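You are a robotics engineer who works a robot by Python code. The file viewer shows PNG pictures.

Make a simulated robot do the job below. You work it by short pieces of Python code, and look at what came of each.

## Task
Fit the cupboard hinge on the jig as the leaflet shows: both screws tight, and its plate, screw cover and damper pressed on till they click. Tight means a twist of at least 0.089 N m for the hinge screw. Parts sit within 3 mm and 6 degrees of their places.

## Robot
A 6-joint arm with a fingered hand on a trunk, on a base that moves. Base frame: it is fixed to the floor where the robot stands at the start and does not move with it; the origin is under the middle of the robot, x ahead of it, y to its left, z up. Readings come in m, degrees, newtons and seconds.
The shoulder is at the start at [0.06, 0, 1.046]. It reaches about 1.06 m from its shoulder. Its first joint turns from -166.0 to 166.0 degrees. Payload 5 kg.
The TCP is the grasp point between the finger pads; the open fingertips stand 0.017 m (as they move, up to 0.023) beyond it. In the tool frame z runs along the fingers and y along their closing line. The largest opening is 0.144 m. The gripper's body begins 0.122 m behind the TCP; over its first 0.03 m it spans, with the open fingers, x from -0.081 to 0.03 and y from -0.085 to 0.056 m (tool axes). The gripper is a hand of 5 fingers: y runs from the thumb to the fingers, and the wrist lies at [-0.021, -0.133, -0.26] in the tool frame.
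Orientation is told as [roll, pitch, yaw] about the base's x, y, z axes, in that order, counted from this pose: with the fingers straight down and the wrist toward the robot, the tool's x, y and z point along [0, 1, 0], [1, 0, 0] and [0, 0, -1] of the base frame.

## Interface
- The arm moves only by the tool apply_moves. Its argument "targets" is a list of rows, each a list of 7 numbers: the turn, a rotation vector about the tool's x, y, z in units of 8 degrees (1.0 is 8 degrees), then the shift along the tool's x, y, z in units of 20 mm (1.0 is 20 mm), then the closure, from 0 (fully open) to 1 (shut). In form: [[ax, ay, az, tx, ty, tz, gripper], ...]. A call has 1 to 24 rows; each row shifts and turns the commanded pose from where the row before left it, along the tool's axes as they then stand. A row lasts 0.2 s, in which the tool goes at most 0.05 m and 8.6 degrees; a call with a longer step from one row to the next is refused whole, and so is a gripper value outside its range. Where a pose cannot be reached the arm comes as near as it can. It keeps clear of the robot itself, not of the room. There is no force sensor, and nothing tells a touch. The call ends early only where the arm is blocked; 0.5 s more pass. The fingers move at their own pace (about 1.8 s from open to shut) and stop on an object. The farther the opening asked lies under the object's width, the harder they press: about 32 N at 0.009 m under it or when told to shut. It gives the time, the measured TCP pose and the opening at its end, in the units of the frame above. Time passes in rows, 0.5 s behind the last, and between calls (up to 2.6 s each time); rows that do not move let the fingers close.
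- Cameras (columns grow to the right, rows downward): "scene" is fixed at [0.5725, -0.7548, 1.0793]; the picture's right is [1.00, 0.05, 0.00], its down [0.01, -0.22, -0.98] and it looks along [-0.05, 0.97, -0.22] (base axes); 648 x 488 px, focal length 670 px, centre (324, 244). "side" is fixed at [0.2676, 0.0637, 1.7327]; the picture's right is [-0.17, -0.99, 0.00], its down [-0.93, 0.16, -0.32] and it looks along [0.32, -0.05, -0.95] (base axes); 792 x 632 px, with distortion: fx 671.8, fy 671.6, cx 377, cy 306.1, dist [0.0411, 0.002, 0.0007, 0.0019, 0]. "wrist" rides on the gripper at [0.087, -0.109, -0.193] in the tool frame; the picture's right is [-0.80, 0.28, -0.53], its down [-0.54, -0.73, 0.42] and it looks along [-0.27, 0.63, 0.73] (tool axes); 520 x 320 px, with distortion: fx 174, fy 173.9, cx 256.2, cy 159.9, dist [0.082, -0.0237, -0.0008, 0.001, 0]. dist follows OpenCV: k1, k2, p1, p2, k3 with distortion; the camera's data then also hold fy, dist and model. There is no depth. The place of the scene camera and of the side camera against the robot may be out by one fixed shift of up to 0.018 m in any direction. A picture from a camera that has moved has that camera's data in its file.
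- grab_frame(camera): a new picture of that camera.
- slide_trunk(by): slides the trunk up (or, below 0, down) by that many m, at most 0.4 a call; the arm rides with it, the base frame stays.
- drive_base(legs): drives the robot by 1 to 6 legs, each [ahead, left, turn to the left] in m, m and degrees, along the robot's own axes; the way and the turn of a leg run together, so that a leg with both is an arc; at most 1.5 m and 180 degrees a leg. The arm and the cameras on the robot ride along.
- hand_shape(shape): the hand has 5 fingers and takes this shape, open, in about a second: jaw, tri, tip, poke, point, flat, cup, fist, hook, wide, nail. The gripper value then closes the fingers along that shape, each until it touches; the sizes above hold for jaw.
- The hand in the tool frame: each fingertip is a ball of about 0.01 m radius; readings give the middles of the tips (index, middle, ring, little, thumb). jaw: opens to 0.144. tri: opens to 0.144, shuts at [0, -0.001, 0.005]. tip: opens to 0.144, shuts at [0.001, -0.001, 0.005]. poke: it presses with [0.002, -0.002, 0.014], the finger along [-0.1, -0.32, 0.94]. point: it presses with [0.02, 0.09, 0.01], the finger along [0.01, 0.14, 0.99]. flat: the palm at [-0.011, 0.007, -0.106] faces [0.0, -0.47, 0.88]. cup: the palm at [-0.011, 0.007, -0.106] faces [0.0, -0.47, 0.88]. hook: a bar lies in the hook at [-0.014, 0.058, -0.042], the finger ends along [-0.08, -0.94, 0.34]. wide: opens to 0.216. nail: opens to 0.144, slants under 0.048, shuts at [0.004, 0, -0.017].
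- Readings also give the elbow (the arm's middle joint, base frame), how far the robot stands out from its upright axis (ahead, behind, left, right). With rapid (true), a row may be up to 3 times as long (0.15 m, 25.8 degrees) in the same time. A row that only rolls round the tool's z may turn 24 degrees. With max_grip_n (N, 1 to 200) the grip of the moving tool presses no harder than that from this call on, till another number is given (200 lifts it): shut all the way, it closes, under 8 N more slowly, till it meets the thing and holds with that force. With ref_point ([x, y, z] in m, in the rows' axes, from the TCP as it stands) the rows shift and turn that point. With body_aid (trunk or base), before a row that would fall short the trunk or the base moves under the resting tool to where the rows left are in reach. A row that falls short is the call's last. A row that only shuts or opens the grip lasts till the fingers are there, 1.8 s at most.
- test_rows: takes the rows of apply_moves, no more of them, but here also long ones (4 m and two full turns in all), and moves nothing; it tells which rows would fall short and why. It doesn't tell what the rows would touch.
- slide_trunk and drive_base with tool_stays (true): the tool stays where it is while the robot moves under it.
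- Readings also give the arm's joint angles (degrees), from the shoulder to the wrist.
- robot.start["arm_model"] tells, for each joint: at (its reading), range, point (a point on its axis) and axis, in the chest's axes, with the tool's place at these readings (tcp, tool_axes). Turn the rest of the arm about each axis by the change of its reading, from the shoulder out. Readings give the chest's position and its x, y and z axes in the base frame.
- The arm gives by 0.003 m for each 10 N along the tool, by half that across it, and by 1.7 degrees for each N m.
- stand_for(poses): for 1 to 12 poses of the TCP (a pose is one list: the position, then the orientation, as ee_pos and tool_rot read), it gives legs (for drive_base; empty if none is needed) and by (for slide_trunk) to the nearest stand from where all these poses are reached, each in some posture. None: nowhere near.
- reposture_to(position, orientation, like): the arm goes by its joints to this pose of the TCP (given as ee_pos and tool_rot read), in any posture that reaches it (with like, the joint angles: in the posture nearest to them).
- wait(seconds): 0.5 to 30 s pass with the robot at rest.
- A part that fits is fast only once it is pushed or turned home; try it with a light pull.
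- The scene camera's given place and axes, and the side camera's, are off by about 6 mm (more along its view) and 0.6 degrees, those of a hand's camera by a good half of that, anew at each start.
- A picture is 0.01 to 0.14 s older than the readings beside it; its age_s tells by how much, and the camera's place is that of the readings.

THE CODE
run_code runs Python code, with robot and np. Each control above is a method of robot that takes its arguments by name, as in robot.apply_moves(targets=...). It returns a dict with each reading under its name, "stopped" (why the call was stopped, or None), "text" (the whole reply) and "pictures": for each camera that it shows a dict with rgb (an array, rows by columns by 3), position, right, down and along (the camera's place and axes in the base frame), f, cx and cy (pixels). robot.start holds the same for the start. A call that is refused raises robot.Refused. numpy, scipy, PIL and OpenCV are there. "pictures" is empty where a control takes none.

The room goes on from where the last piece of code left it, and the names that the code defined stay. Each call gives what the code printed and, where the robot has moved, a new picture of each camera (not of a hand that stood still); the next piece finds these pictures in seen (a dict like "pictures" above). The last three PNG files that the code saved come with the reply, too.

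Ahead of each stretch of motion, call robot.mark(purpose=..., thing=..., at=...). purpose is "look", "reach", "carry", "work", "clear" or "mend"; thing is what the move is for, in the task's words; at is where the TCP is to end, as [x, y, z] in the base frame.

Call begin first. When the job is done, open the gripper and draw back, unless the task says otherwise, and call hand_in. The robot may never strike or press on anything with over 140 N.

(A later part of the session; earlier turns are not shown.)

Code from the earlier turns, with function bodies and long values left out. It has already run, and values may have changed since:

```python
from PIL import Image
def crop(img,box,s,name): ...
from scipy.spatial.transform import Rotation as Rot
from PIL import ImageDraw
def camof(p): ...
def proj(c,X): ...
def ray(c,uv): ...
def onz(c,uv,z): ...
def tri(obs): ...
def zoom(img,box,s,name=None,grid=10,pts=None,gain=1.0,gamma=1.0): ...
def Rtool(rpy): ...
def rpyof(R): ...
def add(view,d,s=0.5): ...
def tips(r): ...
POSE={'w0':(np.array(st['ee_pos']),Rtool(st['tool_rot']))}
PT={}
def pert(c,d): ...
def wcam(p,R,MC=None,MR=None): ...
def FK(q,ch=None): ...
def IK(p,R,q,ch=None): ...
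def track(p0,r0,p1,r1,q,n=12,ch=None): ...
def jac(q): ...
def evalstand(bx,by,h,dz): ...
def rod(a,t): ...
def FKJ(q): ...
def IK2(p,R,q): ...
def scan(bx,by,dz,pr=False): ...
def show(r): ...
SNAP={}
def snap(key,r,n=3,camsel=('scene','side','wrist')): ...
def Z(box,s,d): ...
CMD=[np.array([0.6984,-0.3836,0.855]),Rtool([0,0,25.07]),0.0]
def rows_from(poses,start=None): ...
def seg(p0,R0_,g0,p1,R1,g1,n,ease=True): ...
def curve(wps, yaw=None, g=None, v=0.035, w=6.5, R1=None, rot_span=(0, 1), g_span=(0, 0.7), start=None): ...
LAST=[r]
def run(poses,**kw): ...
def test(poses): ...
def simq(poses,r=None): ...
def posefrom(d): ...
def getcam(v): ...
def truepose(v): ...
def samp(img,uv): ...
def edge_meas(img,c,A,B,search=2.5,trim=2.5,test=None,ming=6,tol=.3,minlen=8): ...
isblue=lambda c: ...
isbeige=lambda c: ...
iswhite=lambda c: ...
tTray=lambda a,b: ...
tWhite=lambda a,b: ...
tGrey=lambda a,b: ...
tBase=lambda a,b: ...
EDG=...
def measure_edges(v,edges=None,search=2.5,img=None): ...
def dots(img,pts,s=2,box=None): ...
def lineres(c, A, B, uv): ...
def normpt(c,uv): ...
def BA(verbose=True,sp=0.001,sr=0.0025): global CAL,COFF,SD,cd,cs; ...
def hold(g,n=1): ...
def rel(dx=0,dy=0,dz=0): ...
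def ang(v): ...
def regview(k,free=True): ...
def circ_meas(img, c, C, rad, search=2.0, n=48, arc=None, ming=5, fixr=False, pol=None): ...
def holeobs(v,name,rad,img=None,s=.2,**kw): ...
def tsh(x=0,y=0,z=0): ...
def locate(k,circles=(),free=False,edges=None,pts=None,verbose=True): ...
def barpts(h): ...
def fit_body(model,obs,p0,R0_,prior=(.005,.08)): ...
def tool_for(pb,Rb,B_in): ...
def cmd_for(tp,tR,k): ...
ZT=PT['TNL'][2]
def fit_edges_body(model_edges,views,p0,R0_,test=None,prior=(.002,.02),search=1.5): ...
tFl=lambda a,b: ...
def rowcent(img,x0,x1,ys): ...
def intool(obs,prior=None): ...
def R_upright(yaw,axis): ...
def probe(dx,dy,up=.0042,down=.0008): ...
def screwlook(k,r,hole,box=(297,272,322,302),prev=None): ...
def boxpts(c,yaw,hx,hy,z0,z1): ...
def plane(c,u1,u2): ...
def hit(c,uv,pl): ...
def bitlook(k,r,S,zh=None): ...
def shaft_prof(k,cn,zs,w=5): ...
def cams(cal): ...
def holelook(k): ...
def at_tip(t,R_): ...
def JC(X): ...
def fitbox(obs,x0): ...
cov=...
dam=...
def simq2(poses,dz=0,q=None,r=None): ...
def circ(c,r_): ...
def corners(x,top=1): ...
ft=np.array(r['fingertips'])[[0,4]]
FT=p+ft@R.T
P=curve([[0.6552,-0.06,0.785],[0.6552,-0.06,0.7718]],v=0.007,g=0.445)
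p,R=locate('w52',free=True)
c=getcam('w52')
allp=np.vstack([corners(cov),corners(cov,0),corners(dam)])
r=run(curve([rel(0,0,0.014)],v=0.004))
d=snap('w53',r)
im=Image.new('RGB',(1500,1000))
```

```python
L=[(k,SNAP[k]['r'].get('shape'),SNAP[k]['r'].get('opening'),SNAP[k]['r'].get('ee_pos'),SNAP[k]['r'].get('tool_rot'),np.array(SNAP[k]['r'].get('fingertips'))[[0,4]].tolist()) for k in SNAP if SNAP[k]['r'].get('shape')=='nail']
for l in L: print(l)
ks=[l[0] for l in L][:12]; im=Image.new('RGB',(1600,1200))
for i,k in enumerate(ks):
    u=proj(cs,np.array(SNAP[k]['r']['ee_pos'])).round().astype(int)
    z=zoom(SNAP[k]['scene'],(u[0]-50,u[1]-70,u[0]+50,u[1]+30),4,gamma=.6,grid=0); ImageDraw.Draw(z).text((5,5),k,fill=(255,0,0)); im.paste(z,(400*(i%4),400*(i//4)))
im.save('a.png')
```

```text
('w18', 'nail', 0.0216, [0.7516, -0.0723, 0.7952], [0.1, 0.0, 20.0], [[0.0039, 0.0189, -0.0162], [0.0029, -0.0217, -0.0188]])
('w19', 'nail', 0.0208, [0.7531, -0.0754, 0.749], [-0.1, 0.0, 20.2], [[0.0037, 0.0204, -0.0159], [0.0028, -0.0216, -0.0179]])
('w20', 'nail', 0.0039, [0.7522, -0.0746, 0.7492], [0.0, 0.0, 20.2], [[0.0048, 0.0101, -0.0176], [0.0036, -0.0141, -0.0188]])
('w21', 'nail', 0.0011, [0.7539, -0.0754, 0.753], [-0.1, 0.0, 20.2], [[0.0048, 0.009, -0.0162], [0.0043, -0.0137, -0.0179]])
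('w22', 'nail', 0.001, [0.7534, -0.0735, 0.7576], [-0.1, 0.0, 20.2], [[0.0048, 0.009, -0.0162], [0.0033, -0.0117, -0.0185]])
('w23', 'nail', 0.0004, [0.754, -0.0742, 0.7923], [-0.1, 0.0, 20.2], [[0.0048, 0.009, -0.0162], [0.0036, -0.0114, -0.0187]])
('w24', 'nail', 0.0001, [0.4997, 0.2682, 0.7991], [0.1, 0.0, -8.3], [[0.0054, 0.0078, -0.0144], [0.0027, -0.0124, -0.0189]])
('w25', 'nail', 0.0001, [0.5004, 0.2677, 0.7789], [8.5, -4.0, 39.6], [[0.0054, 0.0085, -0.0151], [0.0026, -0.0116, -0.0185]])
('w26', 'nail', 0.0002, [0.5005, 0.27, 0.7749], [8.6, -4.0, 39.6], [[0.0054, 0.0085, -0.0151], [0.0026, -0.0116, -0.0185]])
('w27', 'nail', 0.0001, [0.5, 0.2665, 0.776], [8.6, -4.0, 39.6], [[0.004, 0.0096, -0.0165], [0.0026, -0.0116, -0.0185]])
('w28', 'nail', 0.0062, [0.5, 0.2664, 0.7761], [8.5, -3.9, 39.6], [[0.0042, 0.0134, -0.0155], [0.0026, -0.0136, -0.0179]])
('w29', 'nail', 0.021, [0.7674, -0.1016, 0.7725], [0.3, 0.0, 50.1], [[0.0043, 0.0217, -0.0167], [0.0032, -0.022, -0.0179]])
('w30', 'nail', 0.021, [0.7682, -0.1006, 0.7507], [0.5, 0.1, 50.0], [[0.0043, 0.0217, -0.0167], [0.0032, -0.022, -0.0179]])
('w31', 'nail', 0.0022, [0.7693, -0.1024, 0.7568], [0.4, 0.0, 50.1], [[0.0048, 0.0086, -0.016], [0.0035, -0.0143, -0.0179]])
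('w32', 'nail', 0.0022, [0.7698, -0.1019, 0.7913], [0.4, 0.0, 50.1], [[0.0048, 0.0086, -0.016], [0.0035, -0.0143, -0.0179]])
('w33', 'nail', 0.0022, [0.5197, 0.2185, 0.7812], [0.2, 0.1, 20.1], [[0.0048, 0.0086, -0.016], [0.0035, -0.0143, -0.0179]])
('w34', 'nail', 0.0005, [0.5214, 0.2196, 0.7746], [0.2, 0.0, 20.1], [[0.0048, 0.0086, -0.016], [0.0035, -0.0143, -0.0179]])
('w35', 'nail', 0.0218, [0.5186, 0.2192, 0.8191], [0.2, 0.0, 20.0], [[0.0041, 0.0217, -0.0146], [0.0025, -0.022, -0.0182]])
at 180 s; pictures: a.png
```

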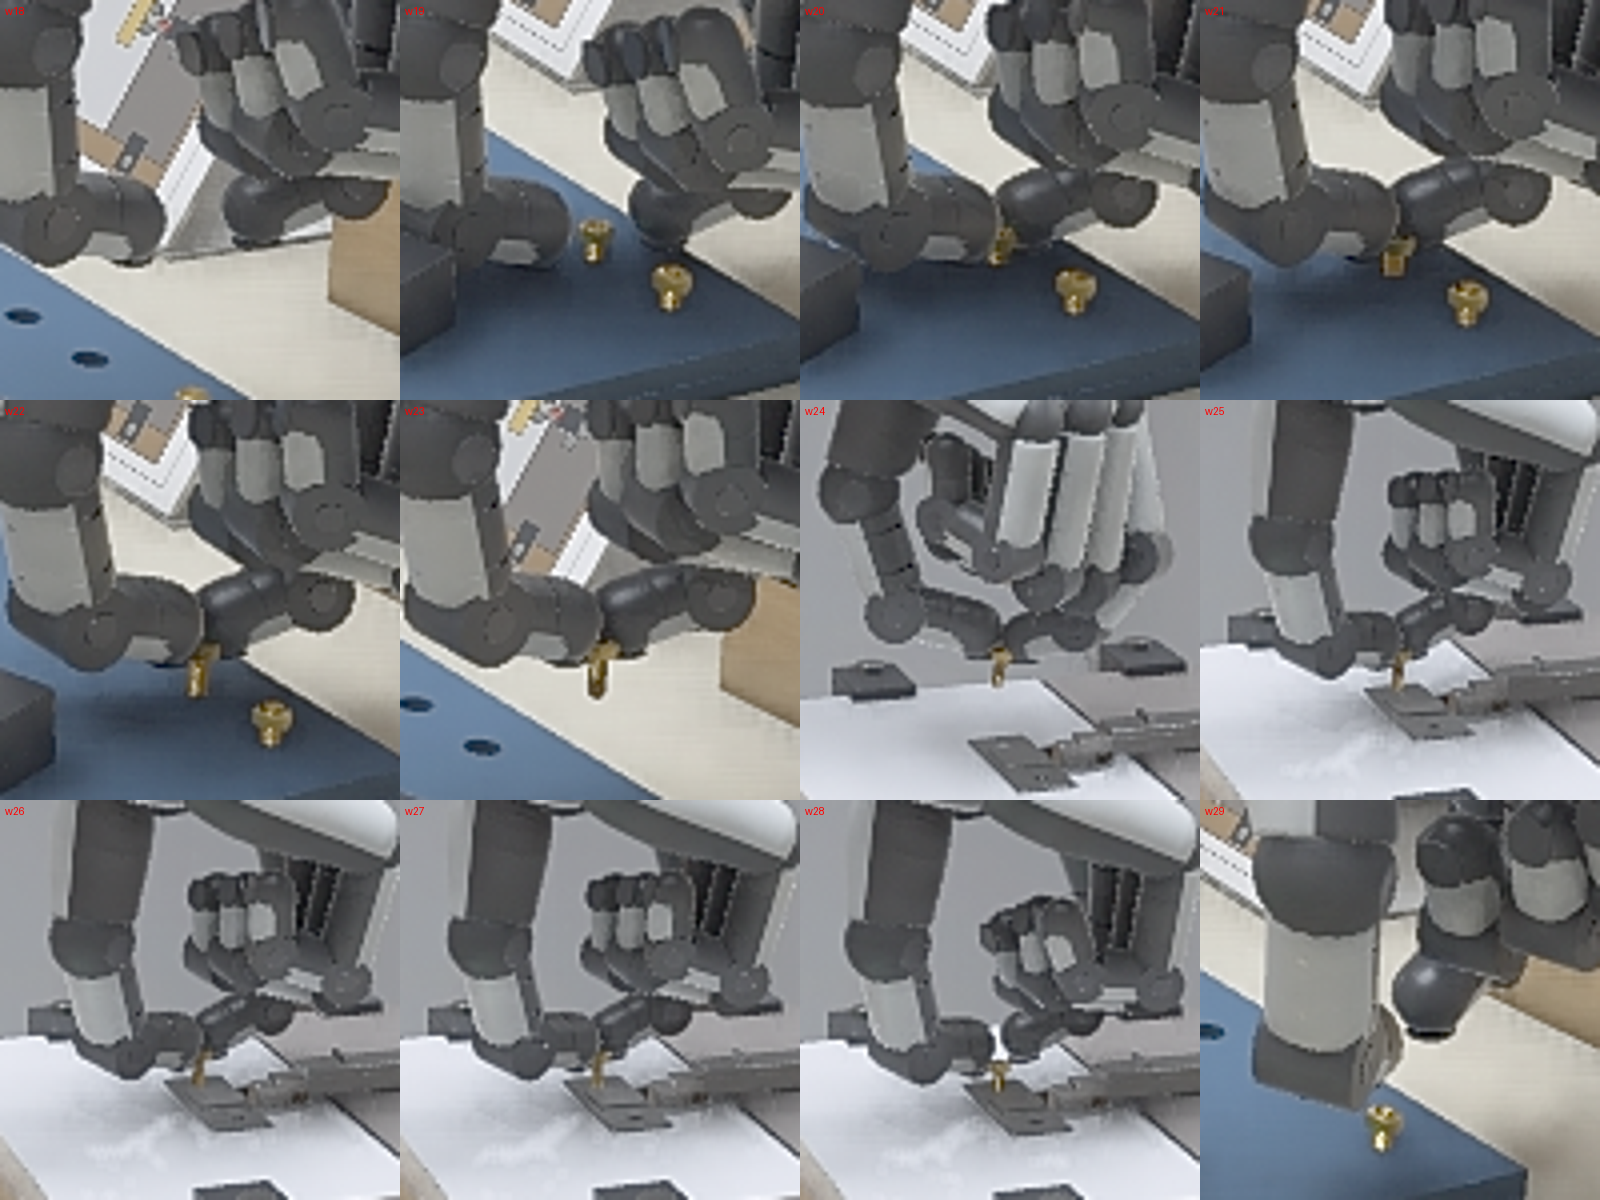

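```python
im=Image.new('RGB',(1600,1400))
for i,k in enumerate(('w18','w35')):
    rr=SNAP[k]['r']; 
    p,R=truepose(k) if k in POSE else (np.array(rr['ee_pos']),Rtool(rr['tool_rot']))
    u=proj(cs,p).round().astype(int); ft=np.array(rr['fingertips'])[[0,4]]
    G=np.array([[.0035,y,z] for y in np.arange(-.06,.0601,.01) for z in (-.0055,)]); 
    im.paste(zoom(SNAP[k]['scene'],(u[0]-50,u[1]-35,u[0]+50,u[1]+8),16,gamma=.6,pts=proj(cs,p+np.vstack([ft,G])@R.T)),(0,700*i))
im.save('a.png')
im=Image.new('RGB',(1600,1000))
for i,k in enumerate(('w18','w35')): im.paste(zoom(SNAP[k]['wrist'],(225,150,305,250),10,gamma=.6),(800*i,0))
im.save('b.png')
```

```text
at 180 s; pictures: a.png, b.png
```

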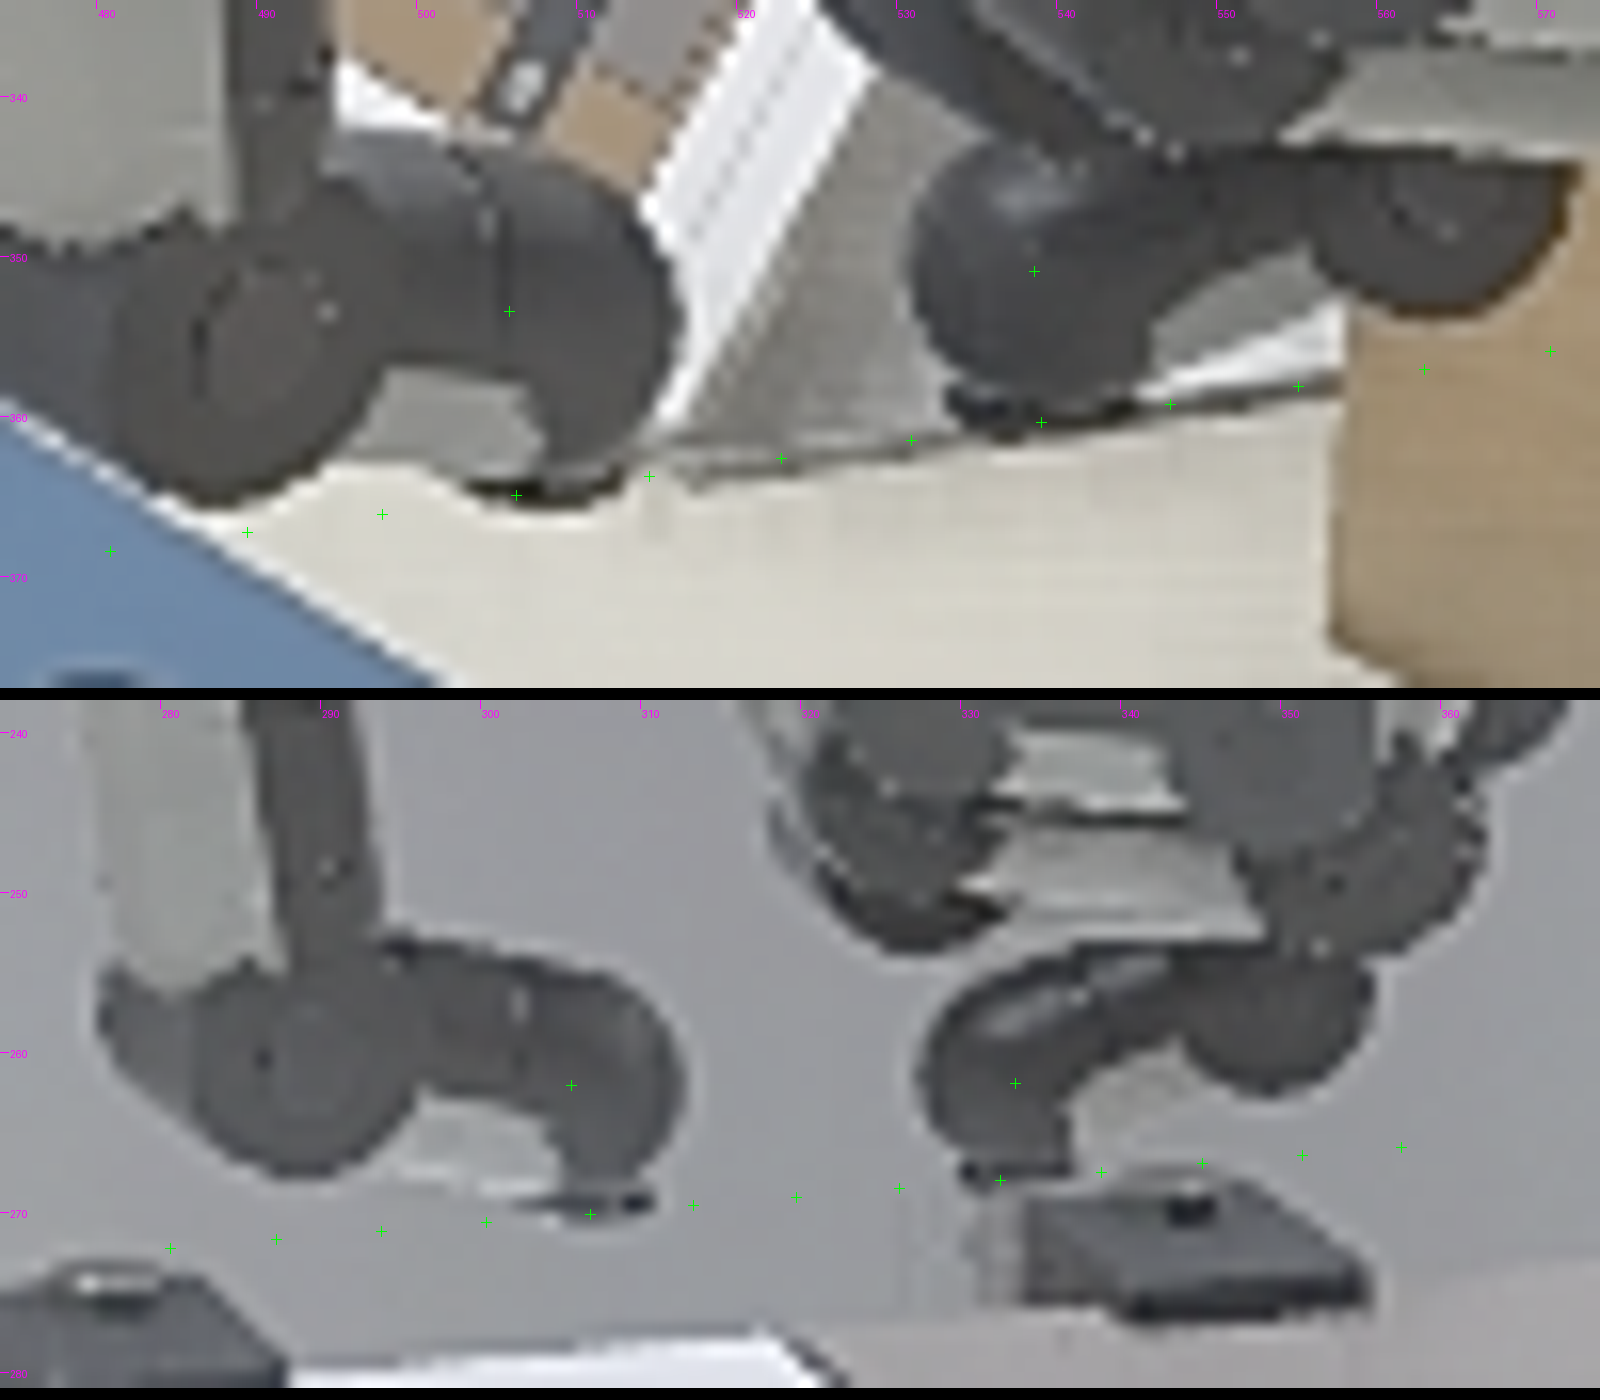

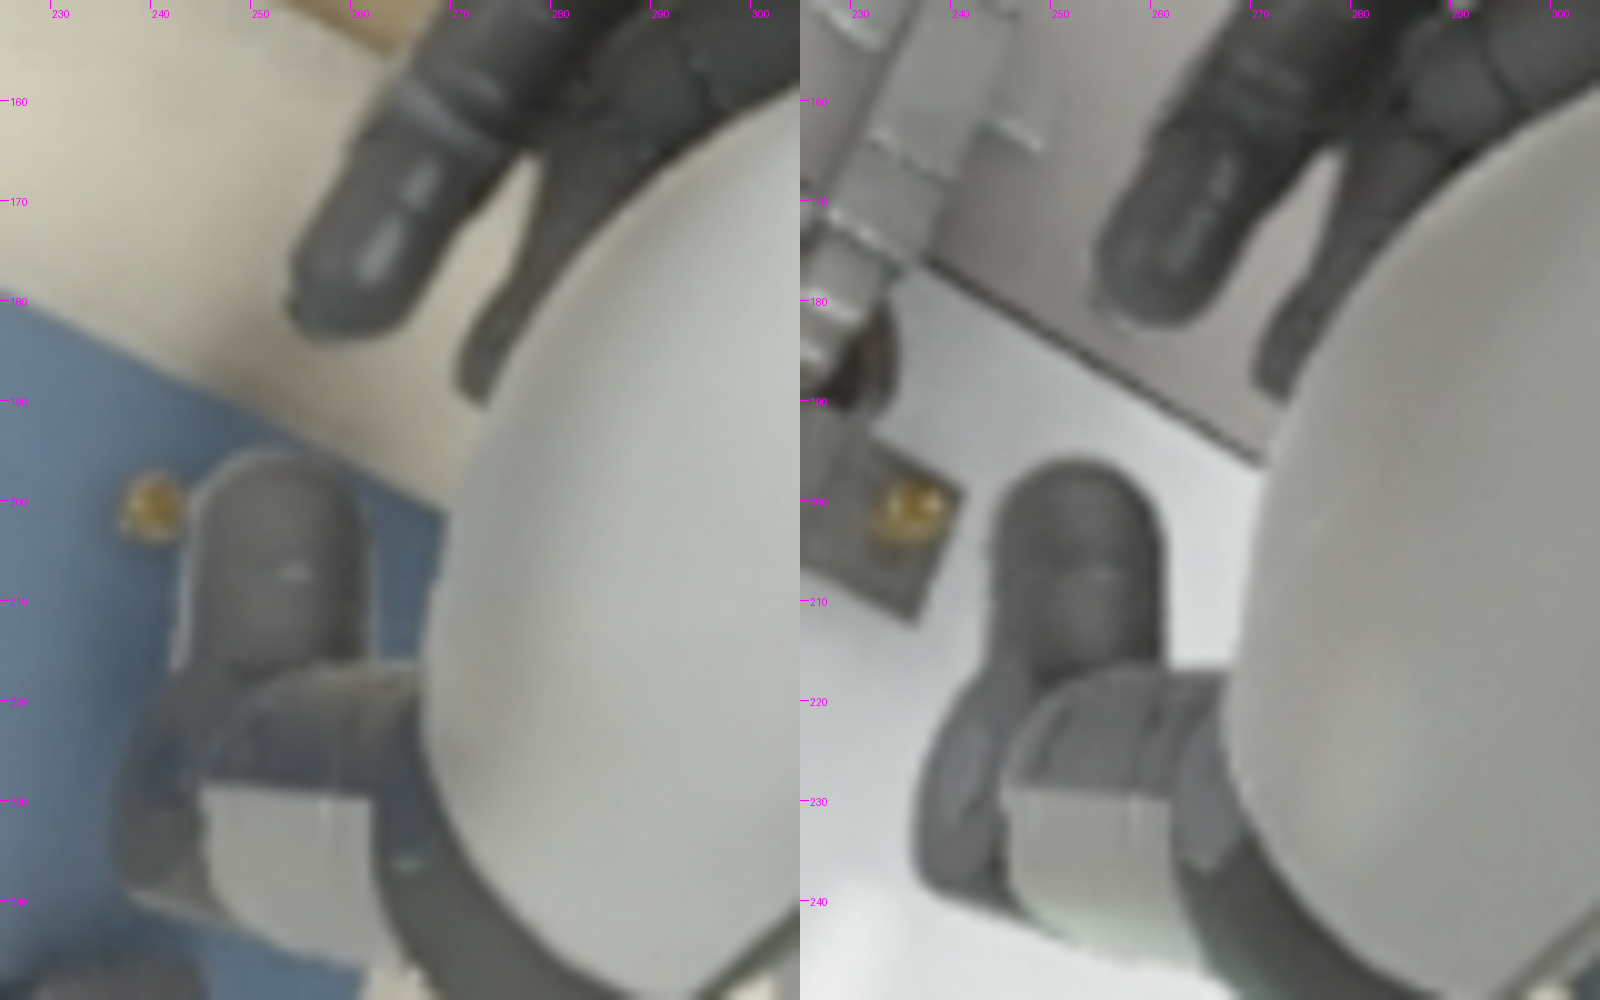

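```python
uL=np.array([np.cos(np.radians(cov[2])),np.sin(np.radians(cov[2])),0]); Rn=Rtool([0,0,cov[2]+90])
gp=np.r_[cov[:2],ZT]+0.015*uL; tp=gp-Rn@[0.0035,-0.001,0]+[0,0,-0.0015]; print(tp)
for dz in (0,-0.05,-0.1,-0.15,-0.2):
    print(dz)
    P0=curve([rel(0,0,.02),tp+[0,0,0.075]],yaw=60.2,rot_span=(.1,1)); P1=curve([tp],start=P0[-1]); q=simq2(P0+P1,dz)
    P2=curve([tp+[0,0,.07],[0.51,0.23,0.825],[0.51,0.23,0.775]],yaw=20.66,start=P1[-1]); q=simq2(P2,dz,q)
    P3=curve([[0.51,0.23,0.83],[0.508,0.2455,0.80]],yaw=110.66,start=P2[-1]); q=simq2(P3,dz,q)
    P4=curve([[0.508,0.2455,0.83],[0.689,-0.117,0.83],[0.689,-0.117,0.772]],yaw=137.3,start=P3[-1]); q=simq2(P4,dz,q)
```

```text
[ 0.6703 -0.0684  0.7523]
0
end q [  -1.   27.    0.  136.  118.   29. -164.] minsv 0.041 max dq 11.9 e 0.0 min|q6| 23.0 q7 -167.0 -134.0 q4max 137.0
end q [ -55.   39.    0.  106.  282.   39. -252.] minsv 0.023 max dq 39.6 e 0.0 min|q6| 11.0 q7 -259.0 -148.0 q4max 139.0
end q [ -35.   39.    0.  101.   55.   36. -114.] minsv 0.006 max dq 133.1 e 0.0 min|q6| 3.0 q7 -253.0 -97.0 q4max 115.0
end q [   8.   39.    0.  106.   17.   72. -165.] minsv 0.07 max dq 5.3 e 0.0 min|q6| 38.0 q7 -165.0 -112.0 q4max 112.0
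-0.05
end q [  -1.   18.    0.  137.  103.   25. -146.] minsv 0.041 max dq 14.5 e 0.0 min|q6| 23.0 q7 -166.0 -111.0 q4max 137.0
end q [ -55.   33.    0.  107.  288.   42. -261.] minsv 0.003 max dq 97.3 e 0.0 min|q6| 1.0 q7 -270.0 -111.0 q4max 139.0
end q [ -35.   33.    0.  101.  407.   39. -466.] minsv 0.012 max dq 72.0 e 0.0 min|q6| 5.0 q7 -466.0 -262.0 q4max 115.0
end q [   8.   33.    0.  107.  373.   77. -524.] minsv 0.078 max dq 5.8 e 0.0 min|q6| 41.0 q7 -524.0 -465.0 q4max 112.0
-0.1
end q [  -1.   10.    0.  137.   83.   23. -123.] minsv 0.041 max dq 13.0 e 0.0 min|q6| 23.0 q7 -165.0 -92.0 q4max 137.0
end q [-55.  27.   0. 107. -67.  46.  90.] minsv 0.016 max dq 53.0 e 0.0 min|q6| 8.0 q7 -113.0 90.0 q4max 138.0
end q [-35.  29.   0. 100.  40.  43. -99.] minsv 0.027 max dq 38.5 e 0.0 min|q6| 12.0 q7 -99.0 88.0 q4max 114.0
end q [   8.   28.    0.  106.   10.   83. -162.] minsv 0.086 max dq 6.3 e 0.0 min|q6| 46.0 q7 -162.0 -99.0 q4max 110.0
-0.15
end q [  -1.    3.    0.  136.   61.   25. -101.] minsv 0.047 max dq 18.4 e 0.0 min|q6| 25.0 q7 -165.0 -79.0 q4max 136.0
end q [-55.  23.   0. 106. -63.  50.  81.] minsv 0.034 max dq 31.9 e 0.0 min|q6| 18.0 q7 -91.0 81.0 q4max 136.0
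end q [-35.  25.   0.  98.  33.  47. -94.] minsv 0.042 max dq 27.4 e 0.0 min|q6| 20.0 q7 -94.0 79.0 q4max 112.0
end q [   8.   23.    0.  105.    7.   89. -162.] minsv 0.095 max dq 6.7 e 0.0 min|q6| 50.0 q7 -162.0 -93.0 q4max 108.0
-0.2
end q [ -1.  -3.   0. 134.  43.  30. -84.] minsv 0.058 max dq 25.5 e 0.0 min|q6| 30.0 q7 -165.0 -71.0 q4max 134.0
end q [-55.  19.   0. 103. -60.  55.  73.] minsv 0.049 max dq 24.0 e 0.0 min|q6| 27.0 q7 -76.0 73.0 q4max 134.0
end q [-35.  21.   0.  96.  27.  53. -89.] minsv 0.057 max dq 21.9 e 0.0 min|q6| 28.0 q7 -89.0 71.0 q4max 109.0
end q [   8.   19.    0.  103.    3.   96. -161.] minsv 0.101 max dq 7.1 e 0.0 min|q6| 56.0 q7 -161.0 -89.0 q4max 105.0
at 180 s; pictures: none, as the robot has not moved
```

```python
robot.mark(purpose="mend",thing="screw cover (slipped from the fingertips; take it with the nails)",at=list(np.round(tp,4)))
P=curve([rel(0,0,.02),tp+[0,0,0.075]],yaw=60.2,g=0.4,rot_span=(.05,1),g_span=(.3,1),w=6.0)
print(len(P)); r=run(P)
r=robot.slide_trunk(by=-0.2,tool_stays=True); LAST[0]=r; print(r['text'])
r=robot.hand_shape(shape='nail'); CMD[2]=0; LAST[0]=r; print(r['ee_pos'],r['tool_rot'])
```

```text
16
t 184.0 pos [0.6698, -0.0699, 0.8267] rot [0.0, -0.1, 60.1] err mm [-0.5 -1.5 -0.6] open 0.0817 q [-0.7, 13.9, 0.0, 137.8, 94.5, 23.3, -135.2] stop None
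time: 187.5
ee_pos: [0.668, -0.0682, 0.8269]
tool_rot: [0.0, 0.0, 60.3]
opening: 0.0845
shape: tip
fingertips: [[-0.0002, 0.0529, 0.0063], [-0.0127, -0.0053, -0.0675], [-0.0355, -0.0102, -0.0781], [-0.0533, -0.0119, -0.0874], [-0.0001, -0.0556, 0.0042]]
joint angles: [-0.7, -10.6, 0.0, 129.5, 26.2, 40.3, -70.3]
elbow: [0.2798, -0.3609, 1.2503]
trunk travel left (down, up): [-0.305, 0.285]
robot x, y, heading: [0.2525, -0.375, 25.4]
stands out: [0.587, 0.319, 0.319, 0.319]
chest position: [0.2506, -0.3753, 0.898]
chest axes: [[0.9047, 0.4261, -0.0004], [-0.4261, 0.9047, -0.0005], [0.0002, 0.0007, 1.0]]
[0.6681, -0.0682, 0.8265] [-0.1, 0.0, 60.3]
at 188 s; pictures: scene, wrist, side
```

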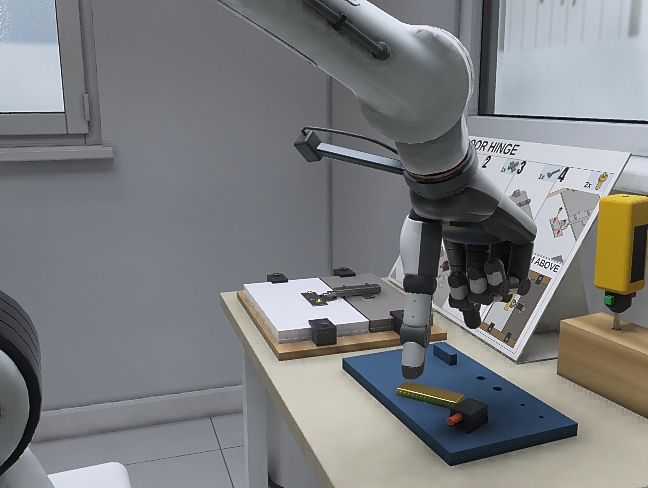

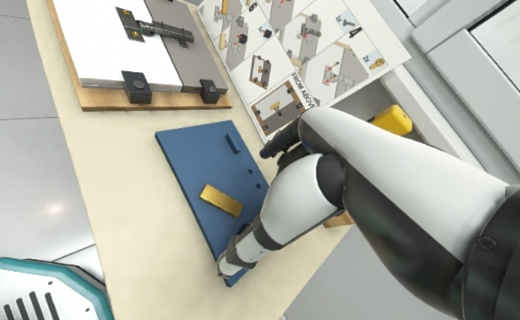

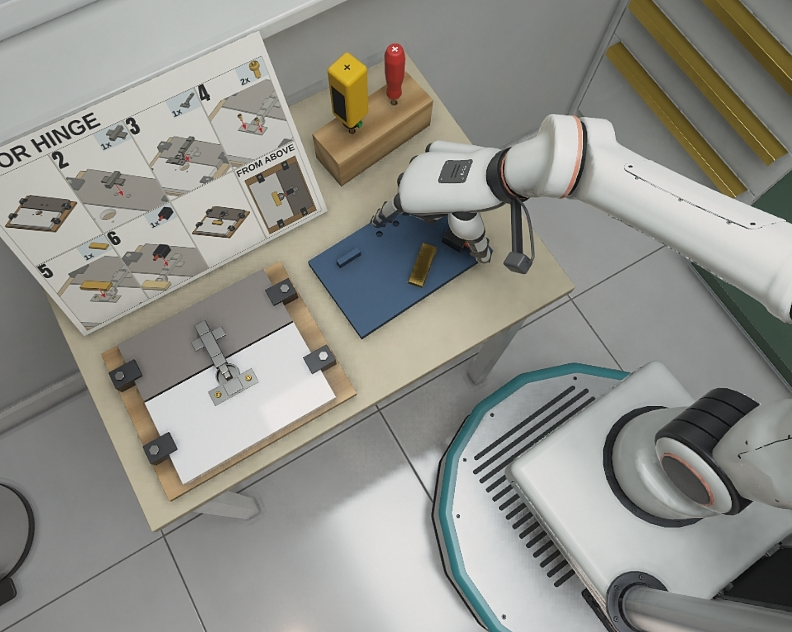

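```python
d=snap('w54',r); p,R=locate('w54',free=True)
P=curve([tp+[0.001,0,0.04]],g=0.785,v=0.005,g_span=(0,.5)); P+=curve([tp+[0.001,0,0.011]],v=0.008,start=P[-1])
r=run(P,max_grip_n=5); print(r['fingertips'])
d=snap('w55',r); p,R=locate('w55',free=True); c=getcam('w55')
ft=np.array(r['fingertips'])[[0,4]]; FT=p+ft@R.T; print(FT, 'mid-gp',(FT.mean(0)-gp)*1e3)
allp=np.vstack([corners(cov),corners(cov,0),FT])
zoom(d['wrist'],(180,150,300,260),11,'a.png',gamma=.7,pts=proj(c,allp))
zoom(d['scene'],(380,335,495,440),12,'b.png',gamma=.7,pts=proj(cs,allp))
zoom(d['side'],(385,215,485,300),12,'c.png',gamma=.7,pts=proj(cd,allp))
```

```text
w54 true [ 0.6687 -0.069   0.8269] [-0.06 -0.07 60.2 ] -cmd mm [-1.7 -0.6 -0.5] sd [0.5 0.4 0.4] edges 6 maxres 0.8
t 191.3 pos [0.67, -0.0698, 0.7621] rot [0.0, 0.2, 60.2] err mm [-1.3 -1.4 -1.2] open 0.0319 q [-0.7, -4.7, 0.0, 133.9, 40.1, 31.4, -81.4] stop None
[[0.0035, 0.0241, -0.0161], [-0.0115, -0.0049, -0.0674], [-0.0347, -0.0094, -0.0789], [-0.0515, -0.0119, -0.0878], [0.0031, -0.0279, -0.0189]]
w55 true [ 0.6689 -0.0692  0.7624] [-0.01  0.08 60.2 ] -cmd mm [-2.4 -0.8 -0.9] sd [0.2 0.2 0.3] edges 6 maxres 1.1
[[ 0.6778 -0.0465  0.7785]
 [ 0.6524 -0.0919  0.7813]] mid-gp [-1.7074 -1.6539 26.0893]
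at 191 s; pictures: scene, wrist, side, a.png, b.png, c.png
```

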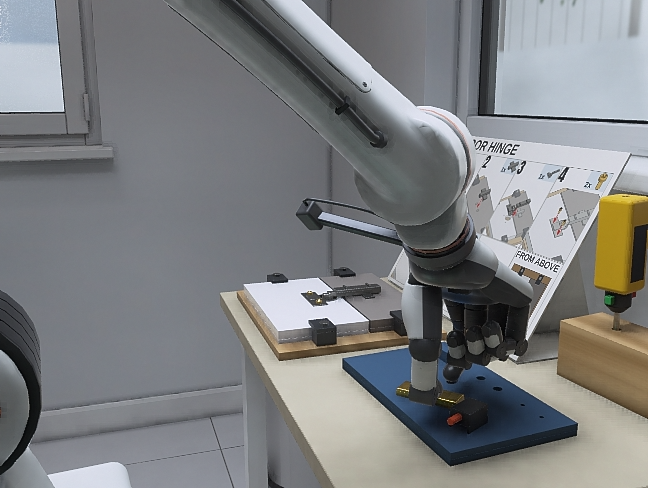

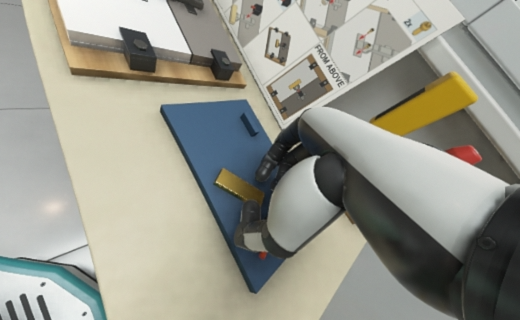

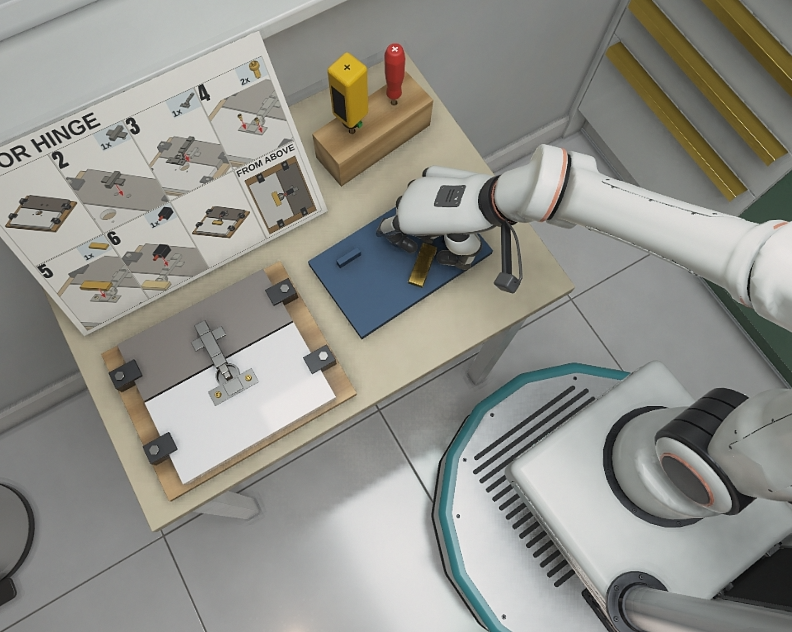

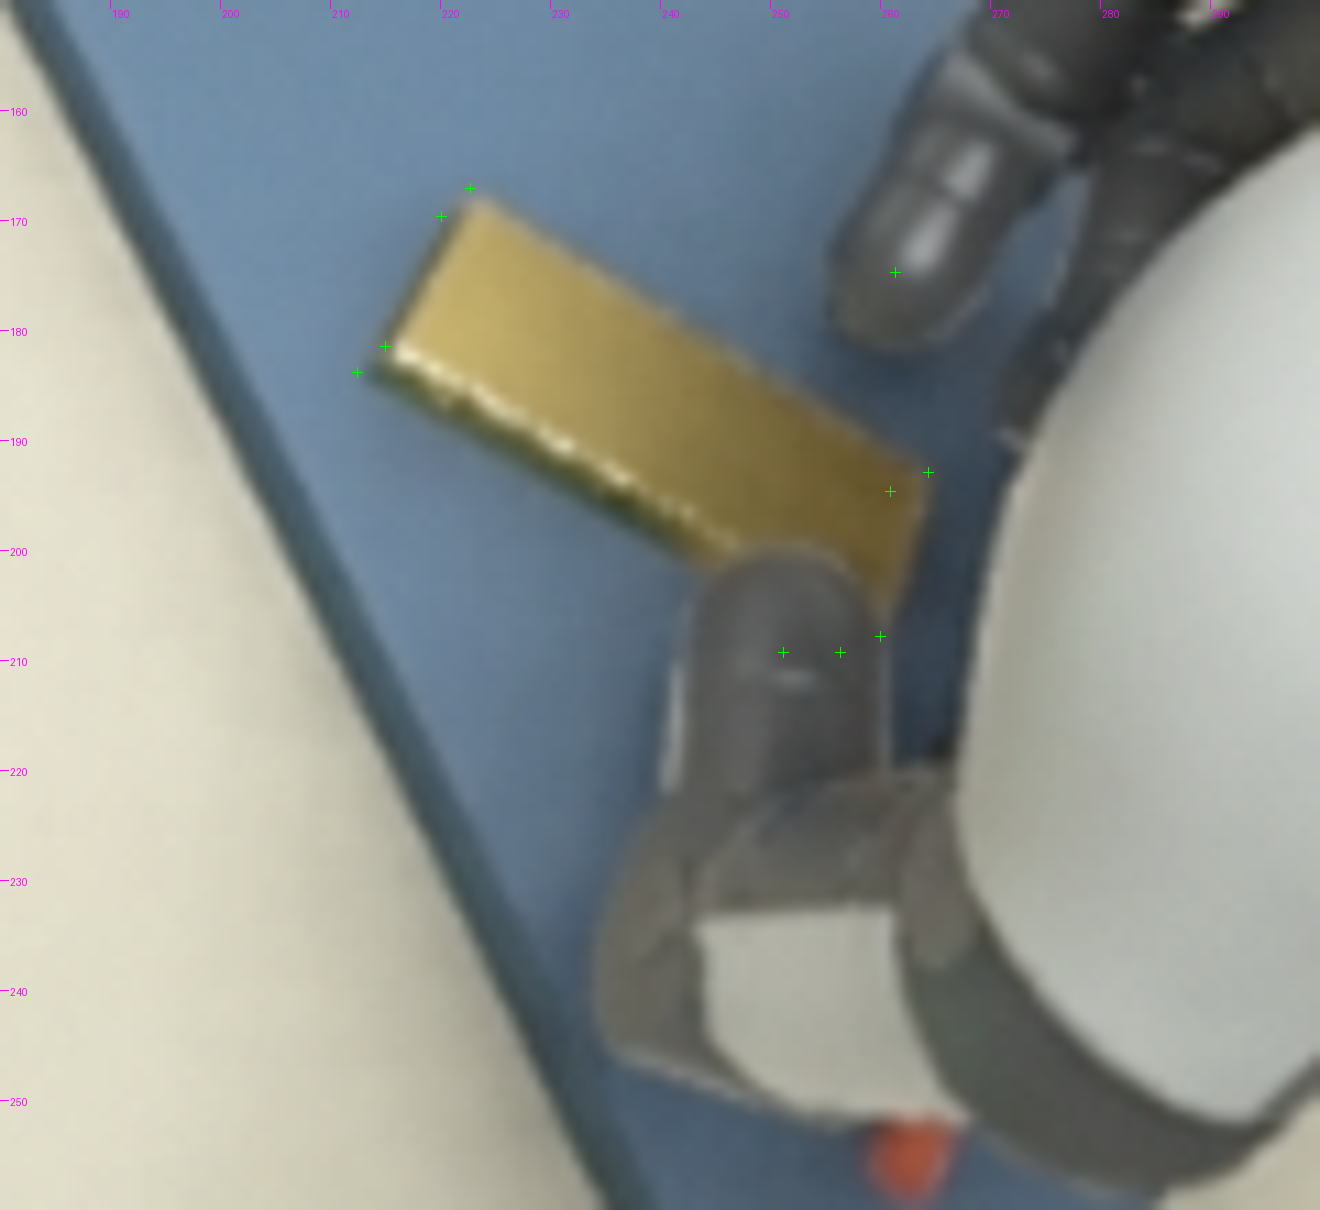

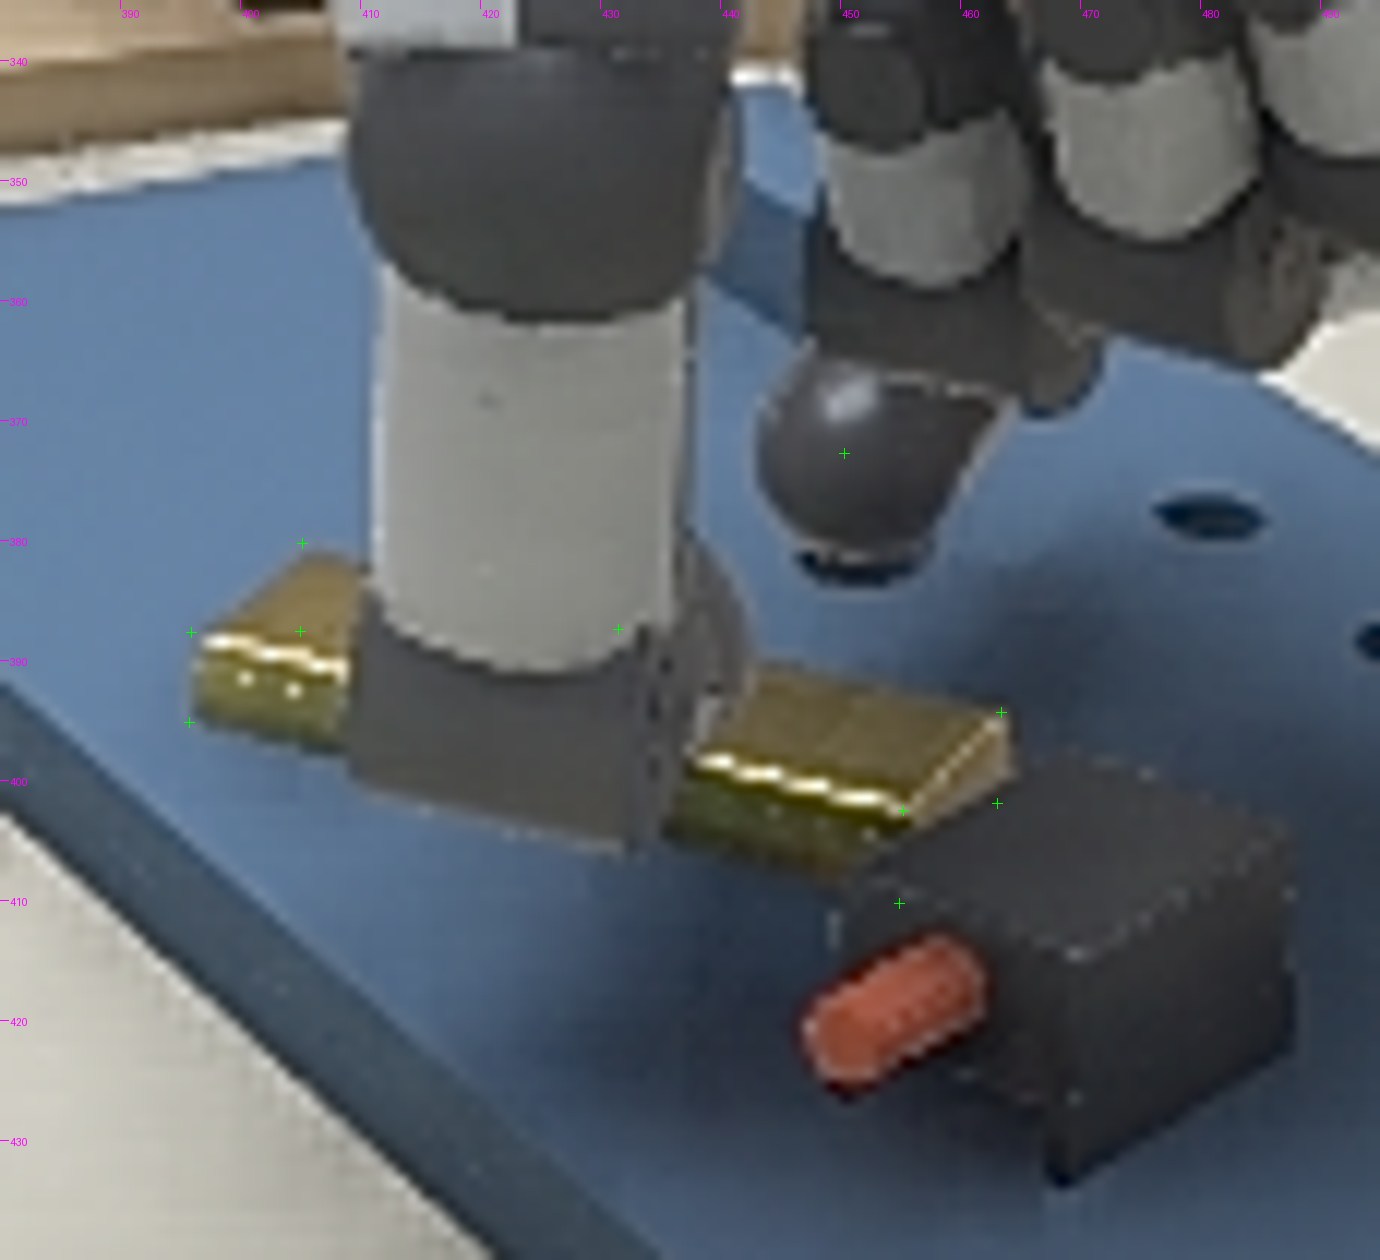

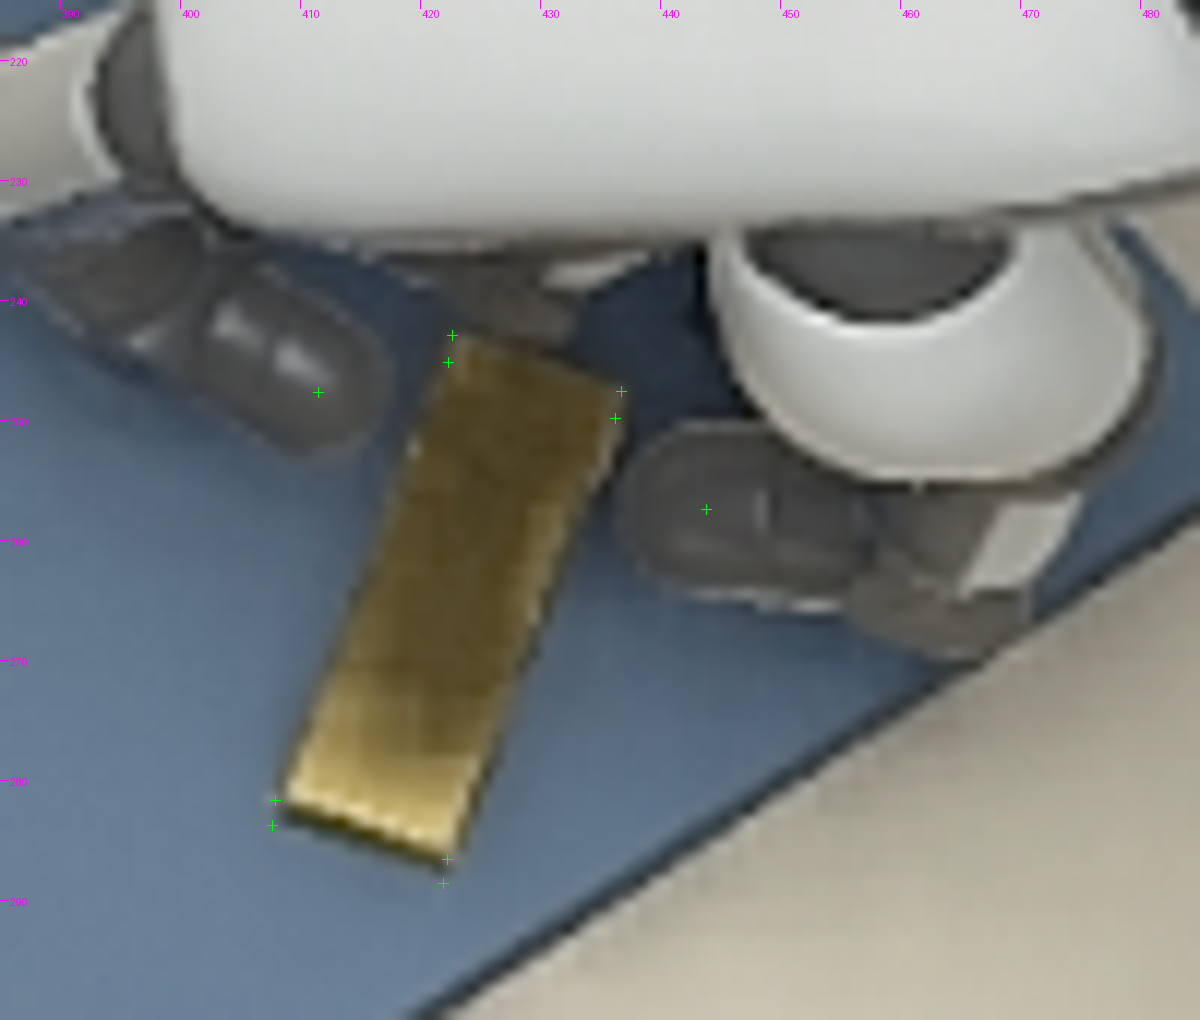

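```python
r=run(curve([rel(0.0006,0.0006,-0.0108)],v=0.006))
r=run(hold(1.0,1),max_grip_n=5); print(r['fingertips'])
d=snap('w56',r); p,R=locate('w56',free=True); c=getcam('w56')
ft=np.array(r['fingertips'])[[0,4]]; FT=p+ft@R.T
allp=np.vstack([corners(cov),corners(cov,0),FT])
zoom(d['wrist'],(195,150,295,240),13,'a.png',gamma=.7,pts=proj(c,allp))
zoom(d['scene'],(385,350,485,425),14,'b.png',gamma=.7,pts=proj(cs,allp))
zoom(d['side'],(395,230,465,295),16,'c.png',gamma=.7,pts=proj(cd,allp))
```

```text
t 192.0 pos [0.6688, -0.0686, 0.7505] rot [0.0, 0.2, 60.2] err mm [-3.1 -0.8 -2. ] open 0.0313 q [-0.8, -3.3, 0.0, 134.3, 43.0, 30.0, -83.7] stop None
t 193.5 pos [0.6695, -0.0694, 0.7524] rot [0.0, 0.1, 60.2] err mm [-2.4 -1.6 -0.1] open 0.0162 q [-0.8, -3.4, 0.0, 134.3, 43.0, 30.0, -83.7] stop None
[[0.0038, 0.0171, -0.0151], [-0.012, -0.0057, -0.0765], [-0.0352, -0.0097, -0.0848], [-0.0513, -0.0092, -0.0936], [0.0042, -0.0221, -0.0184]]
w56 true [ 0.6698 -0.0686  0.7523] [-0.02  0.05 60.17] -cmd mm [-2.1 -0.8 -0.3] sd [0.2 0.2 0.3] edges 6 maxres 0.8
at 194 s; pictures: scene, wrist, side, a.png, b.png, c.png
```

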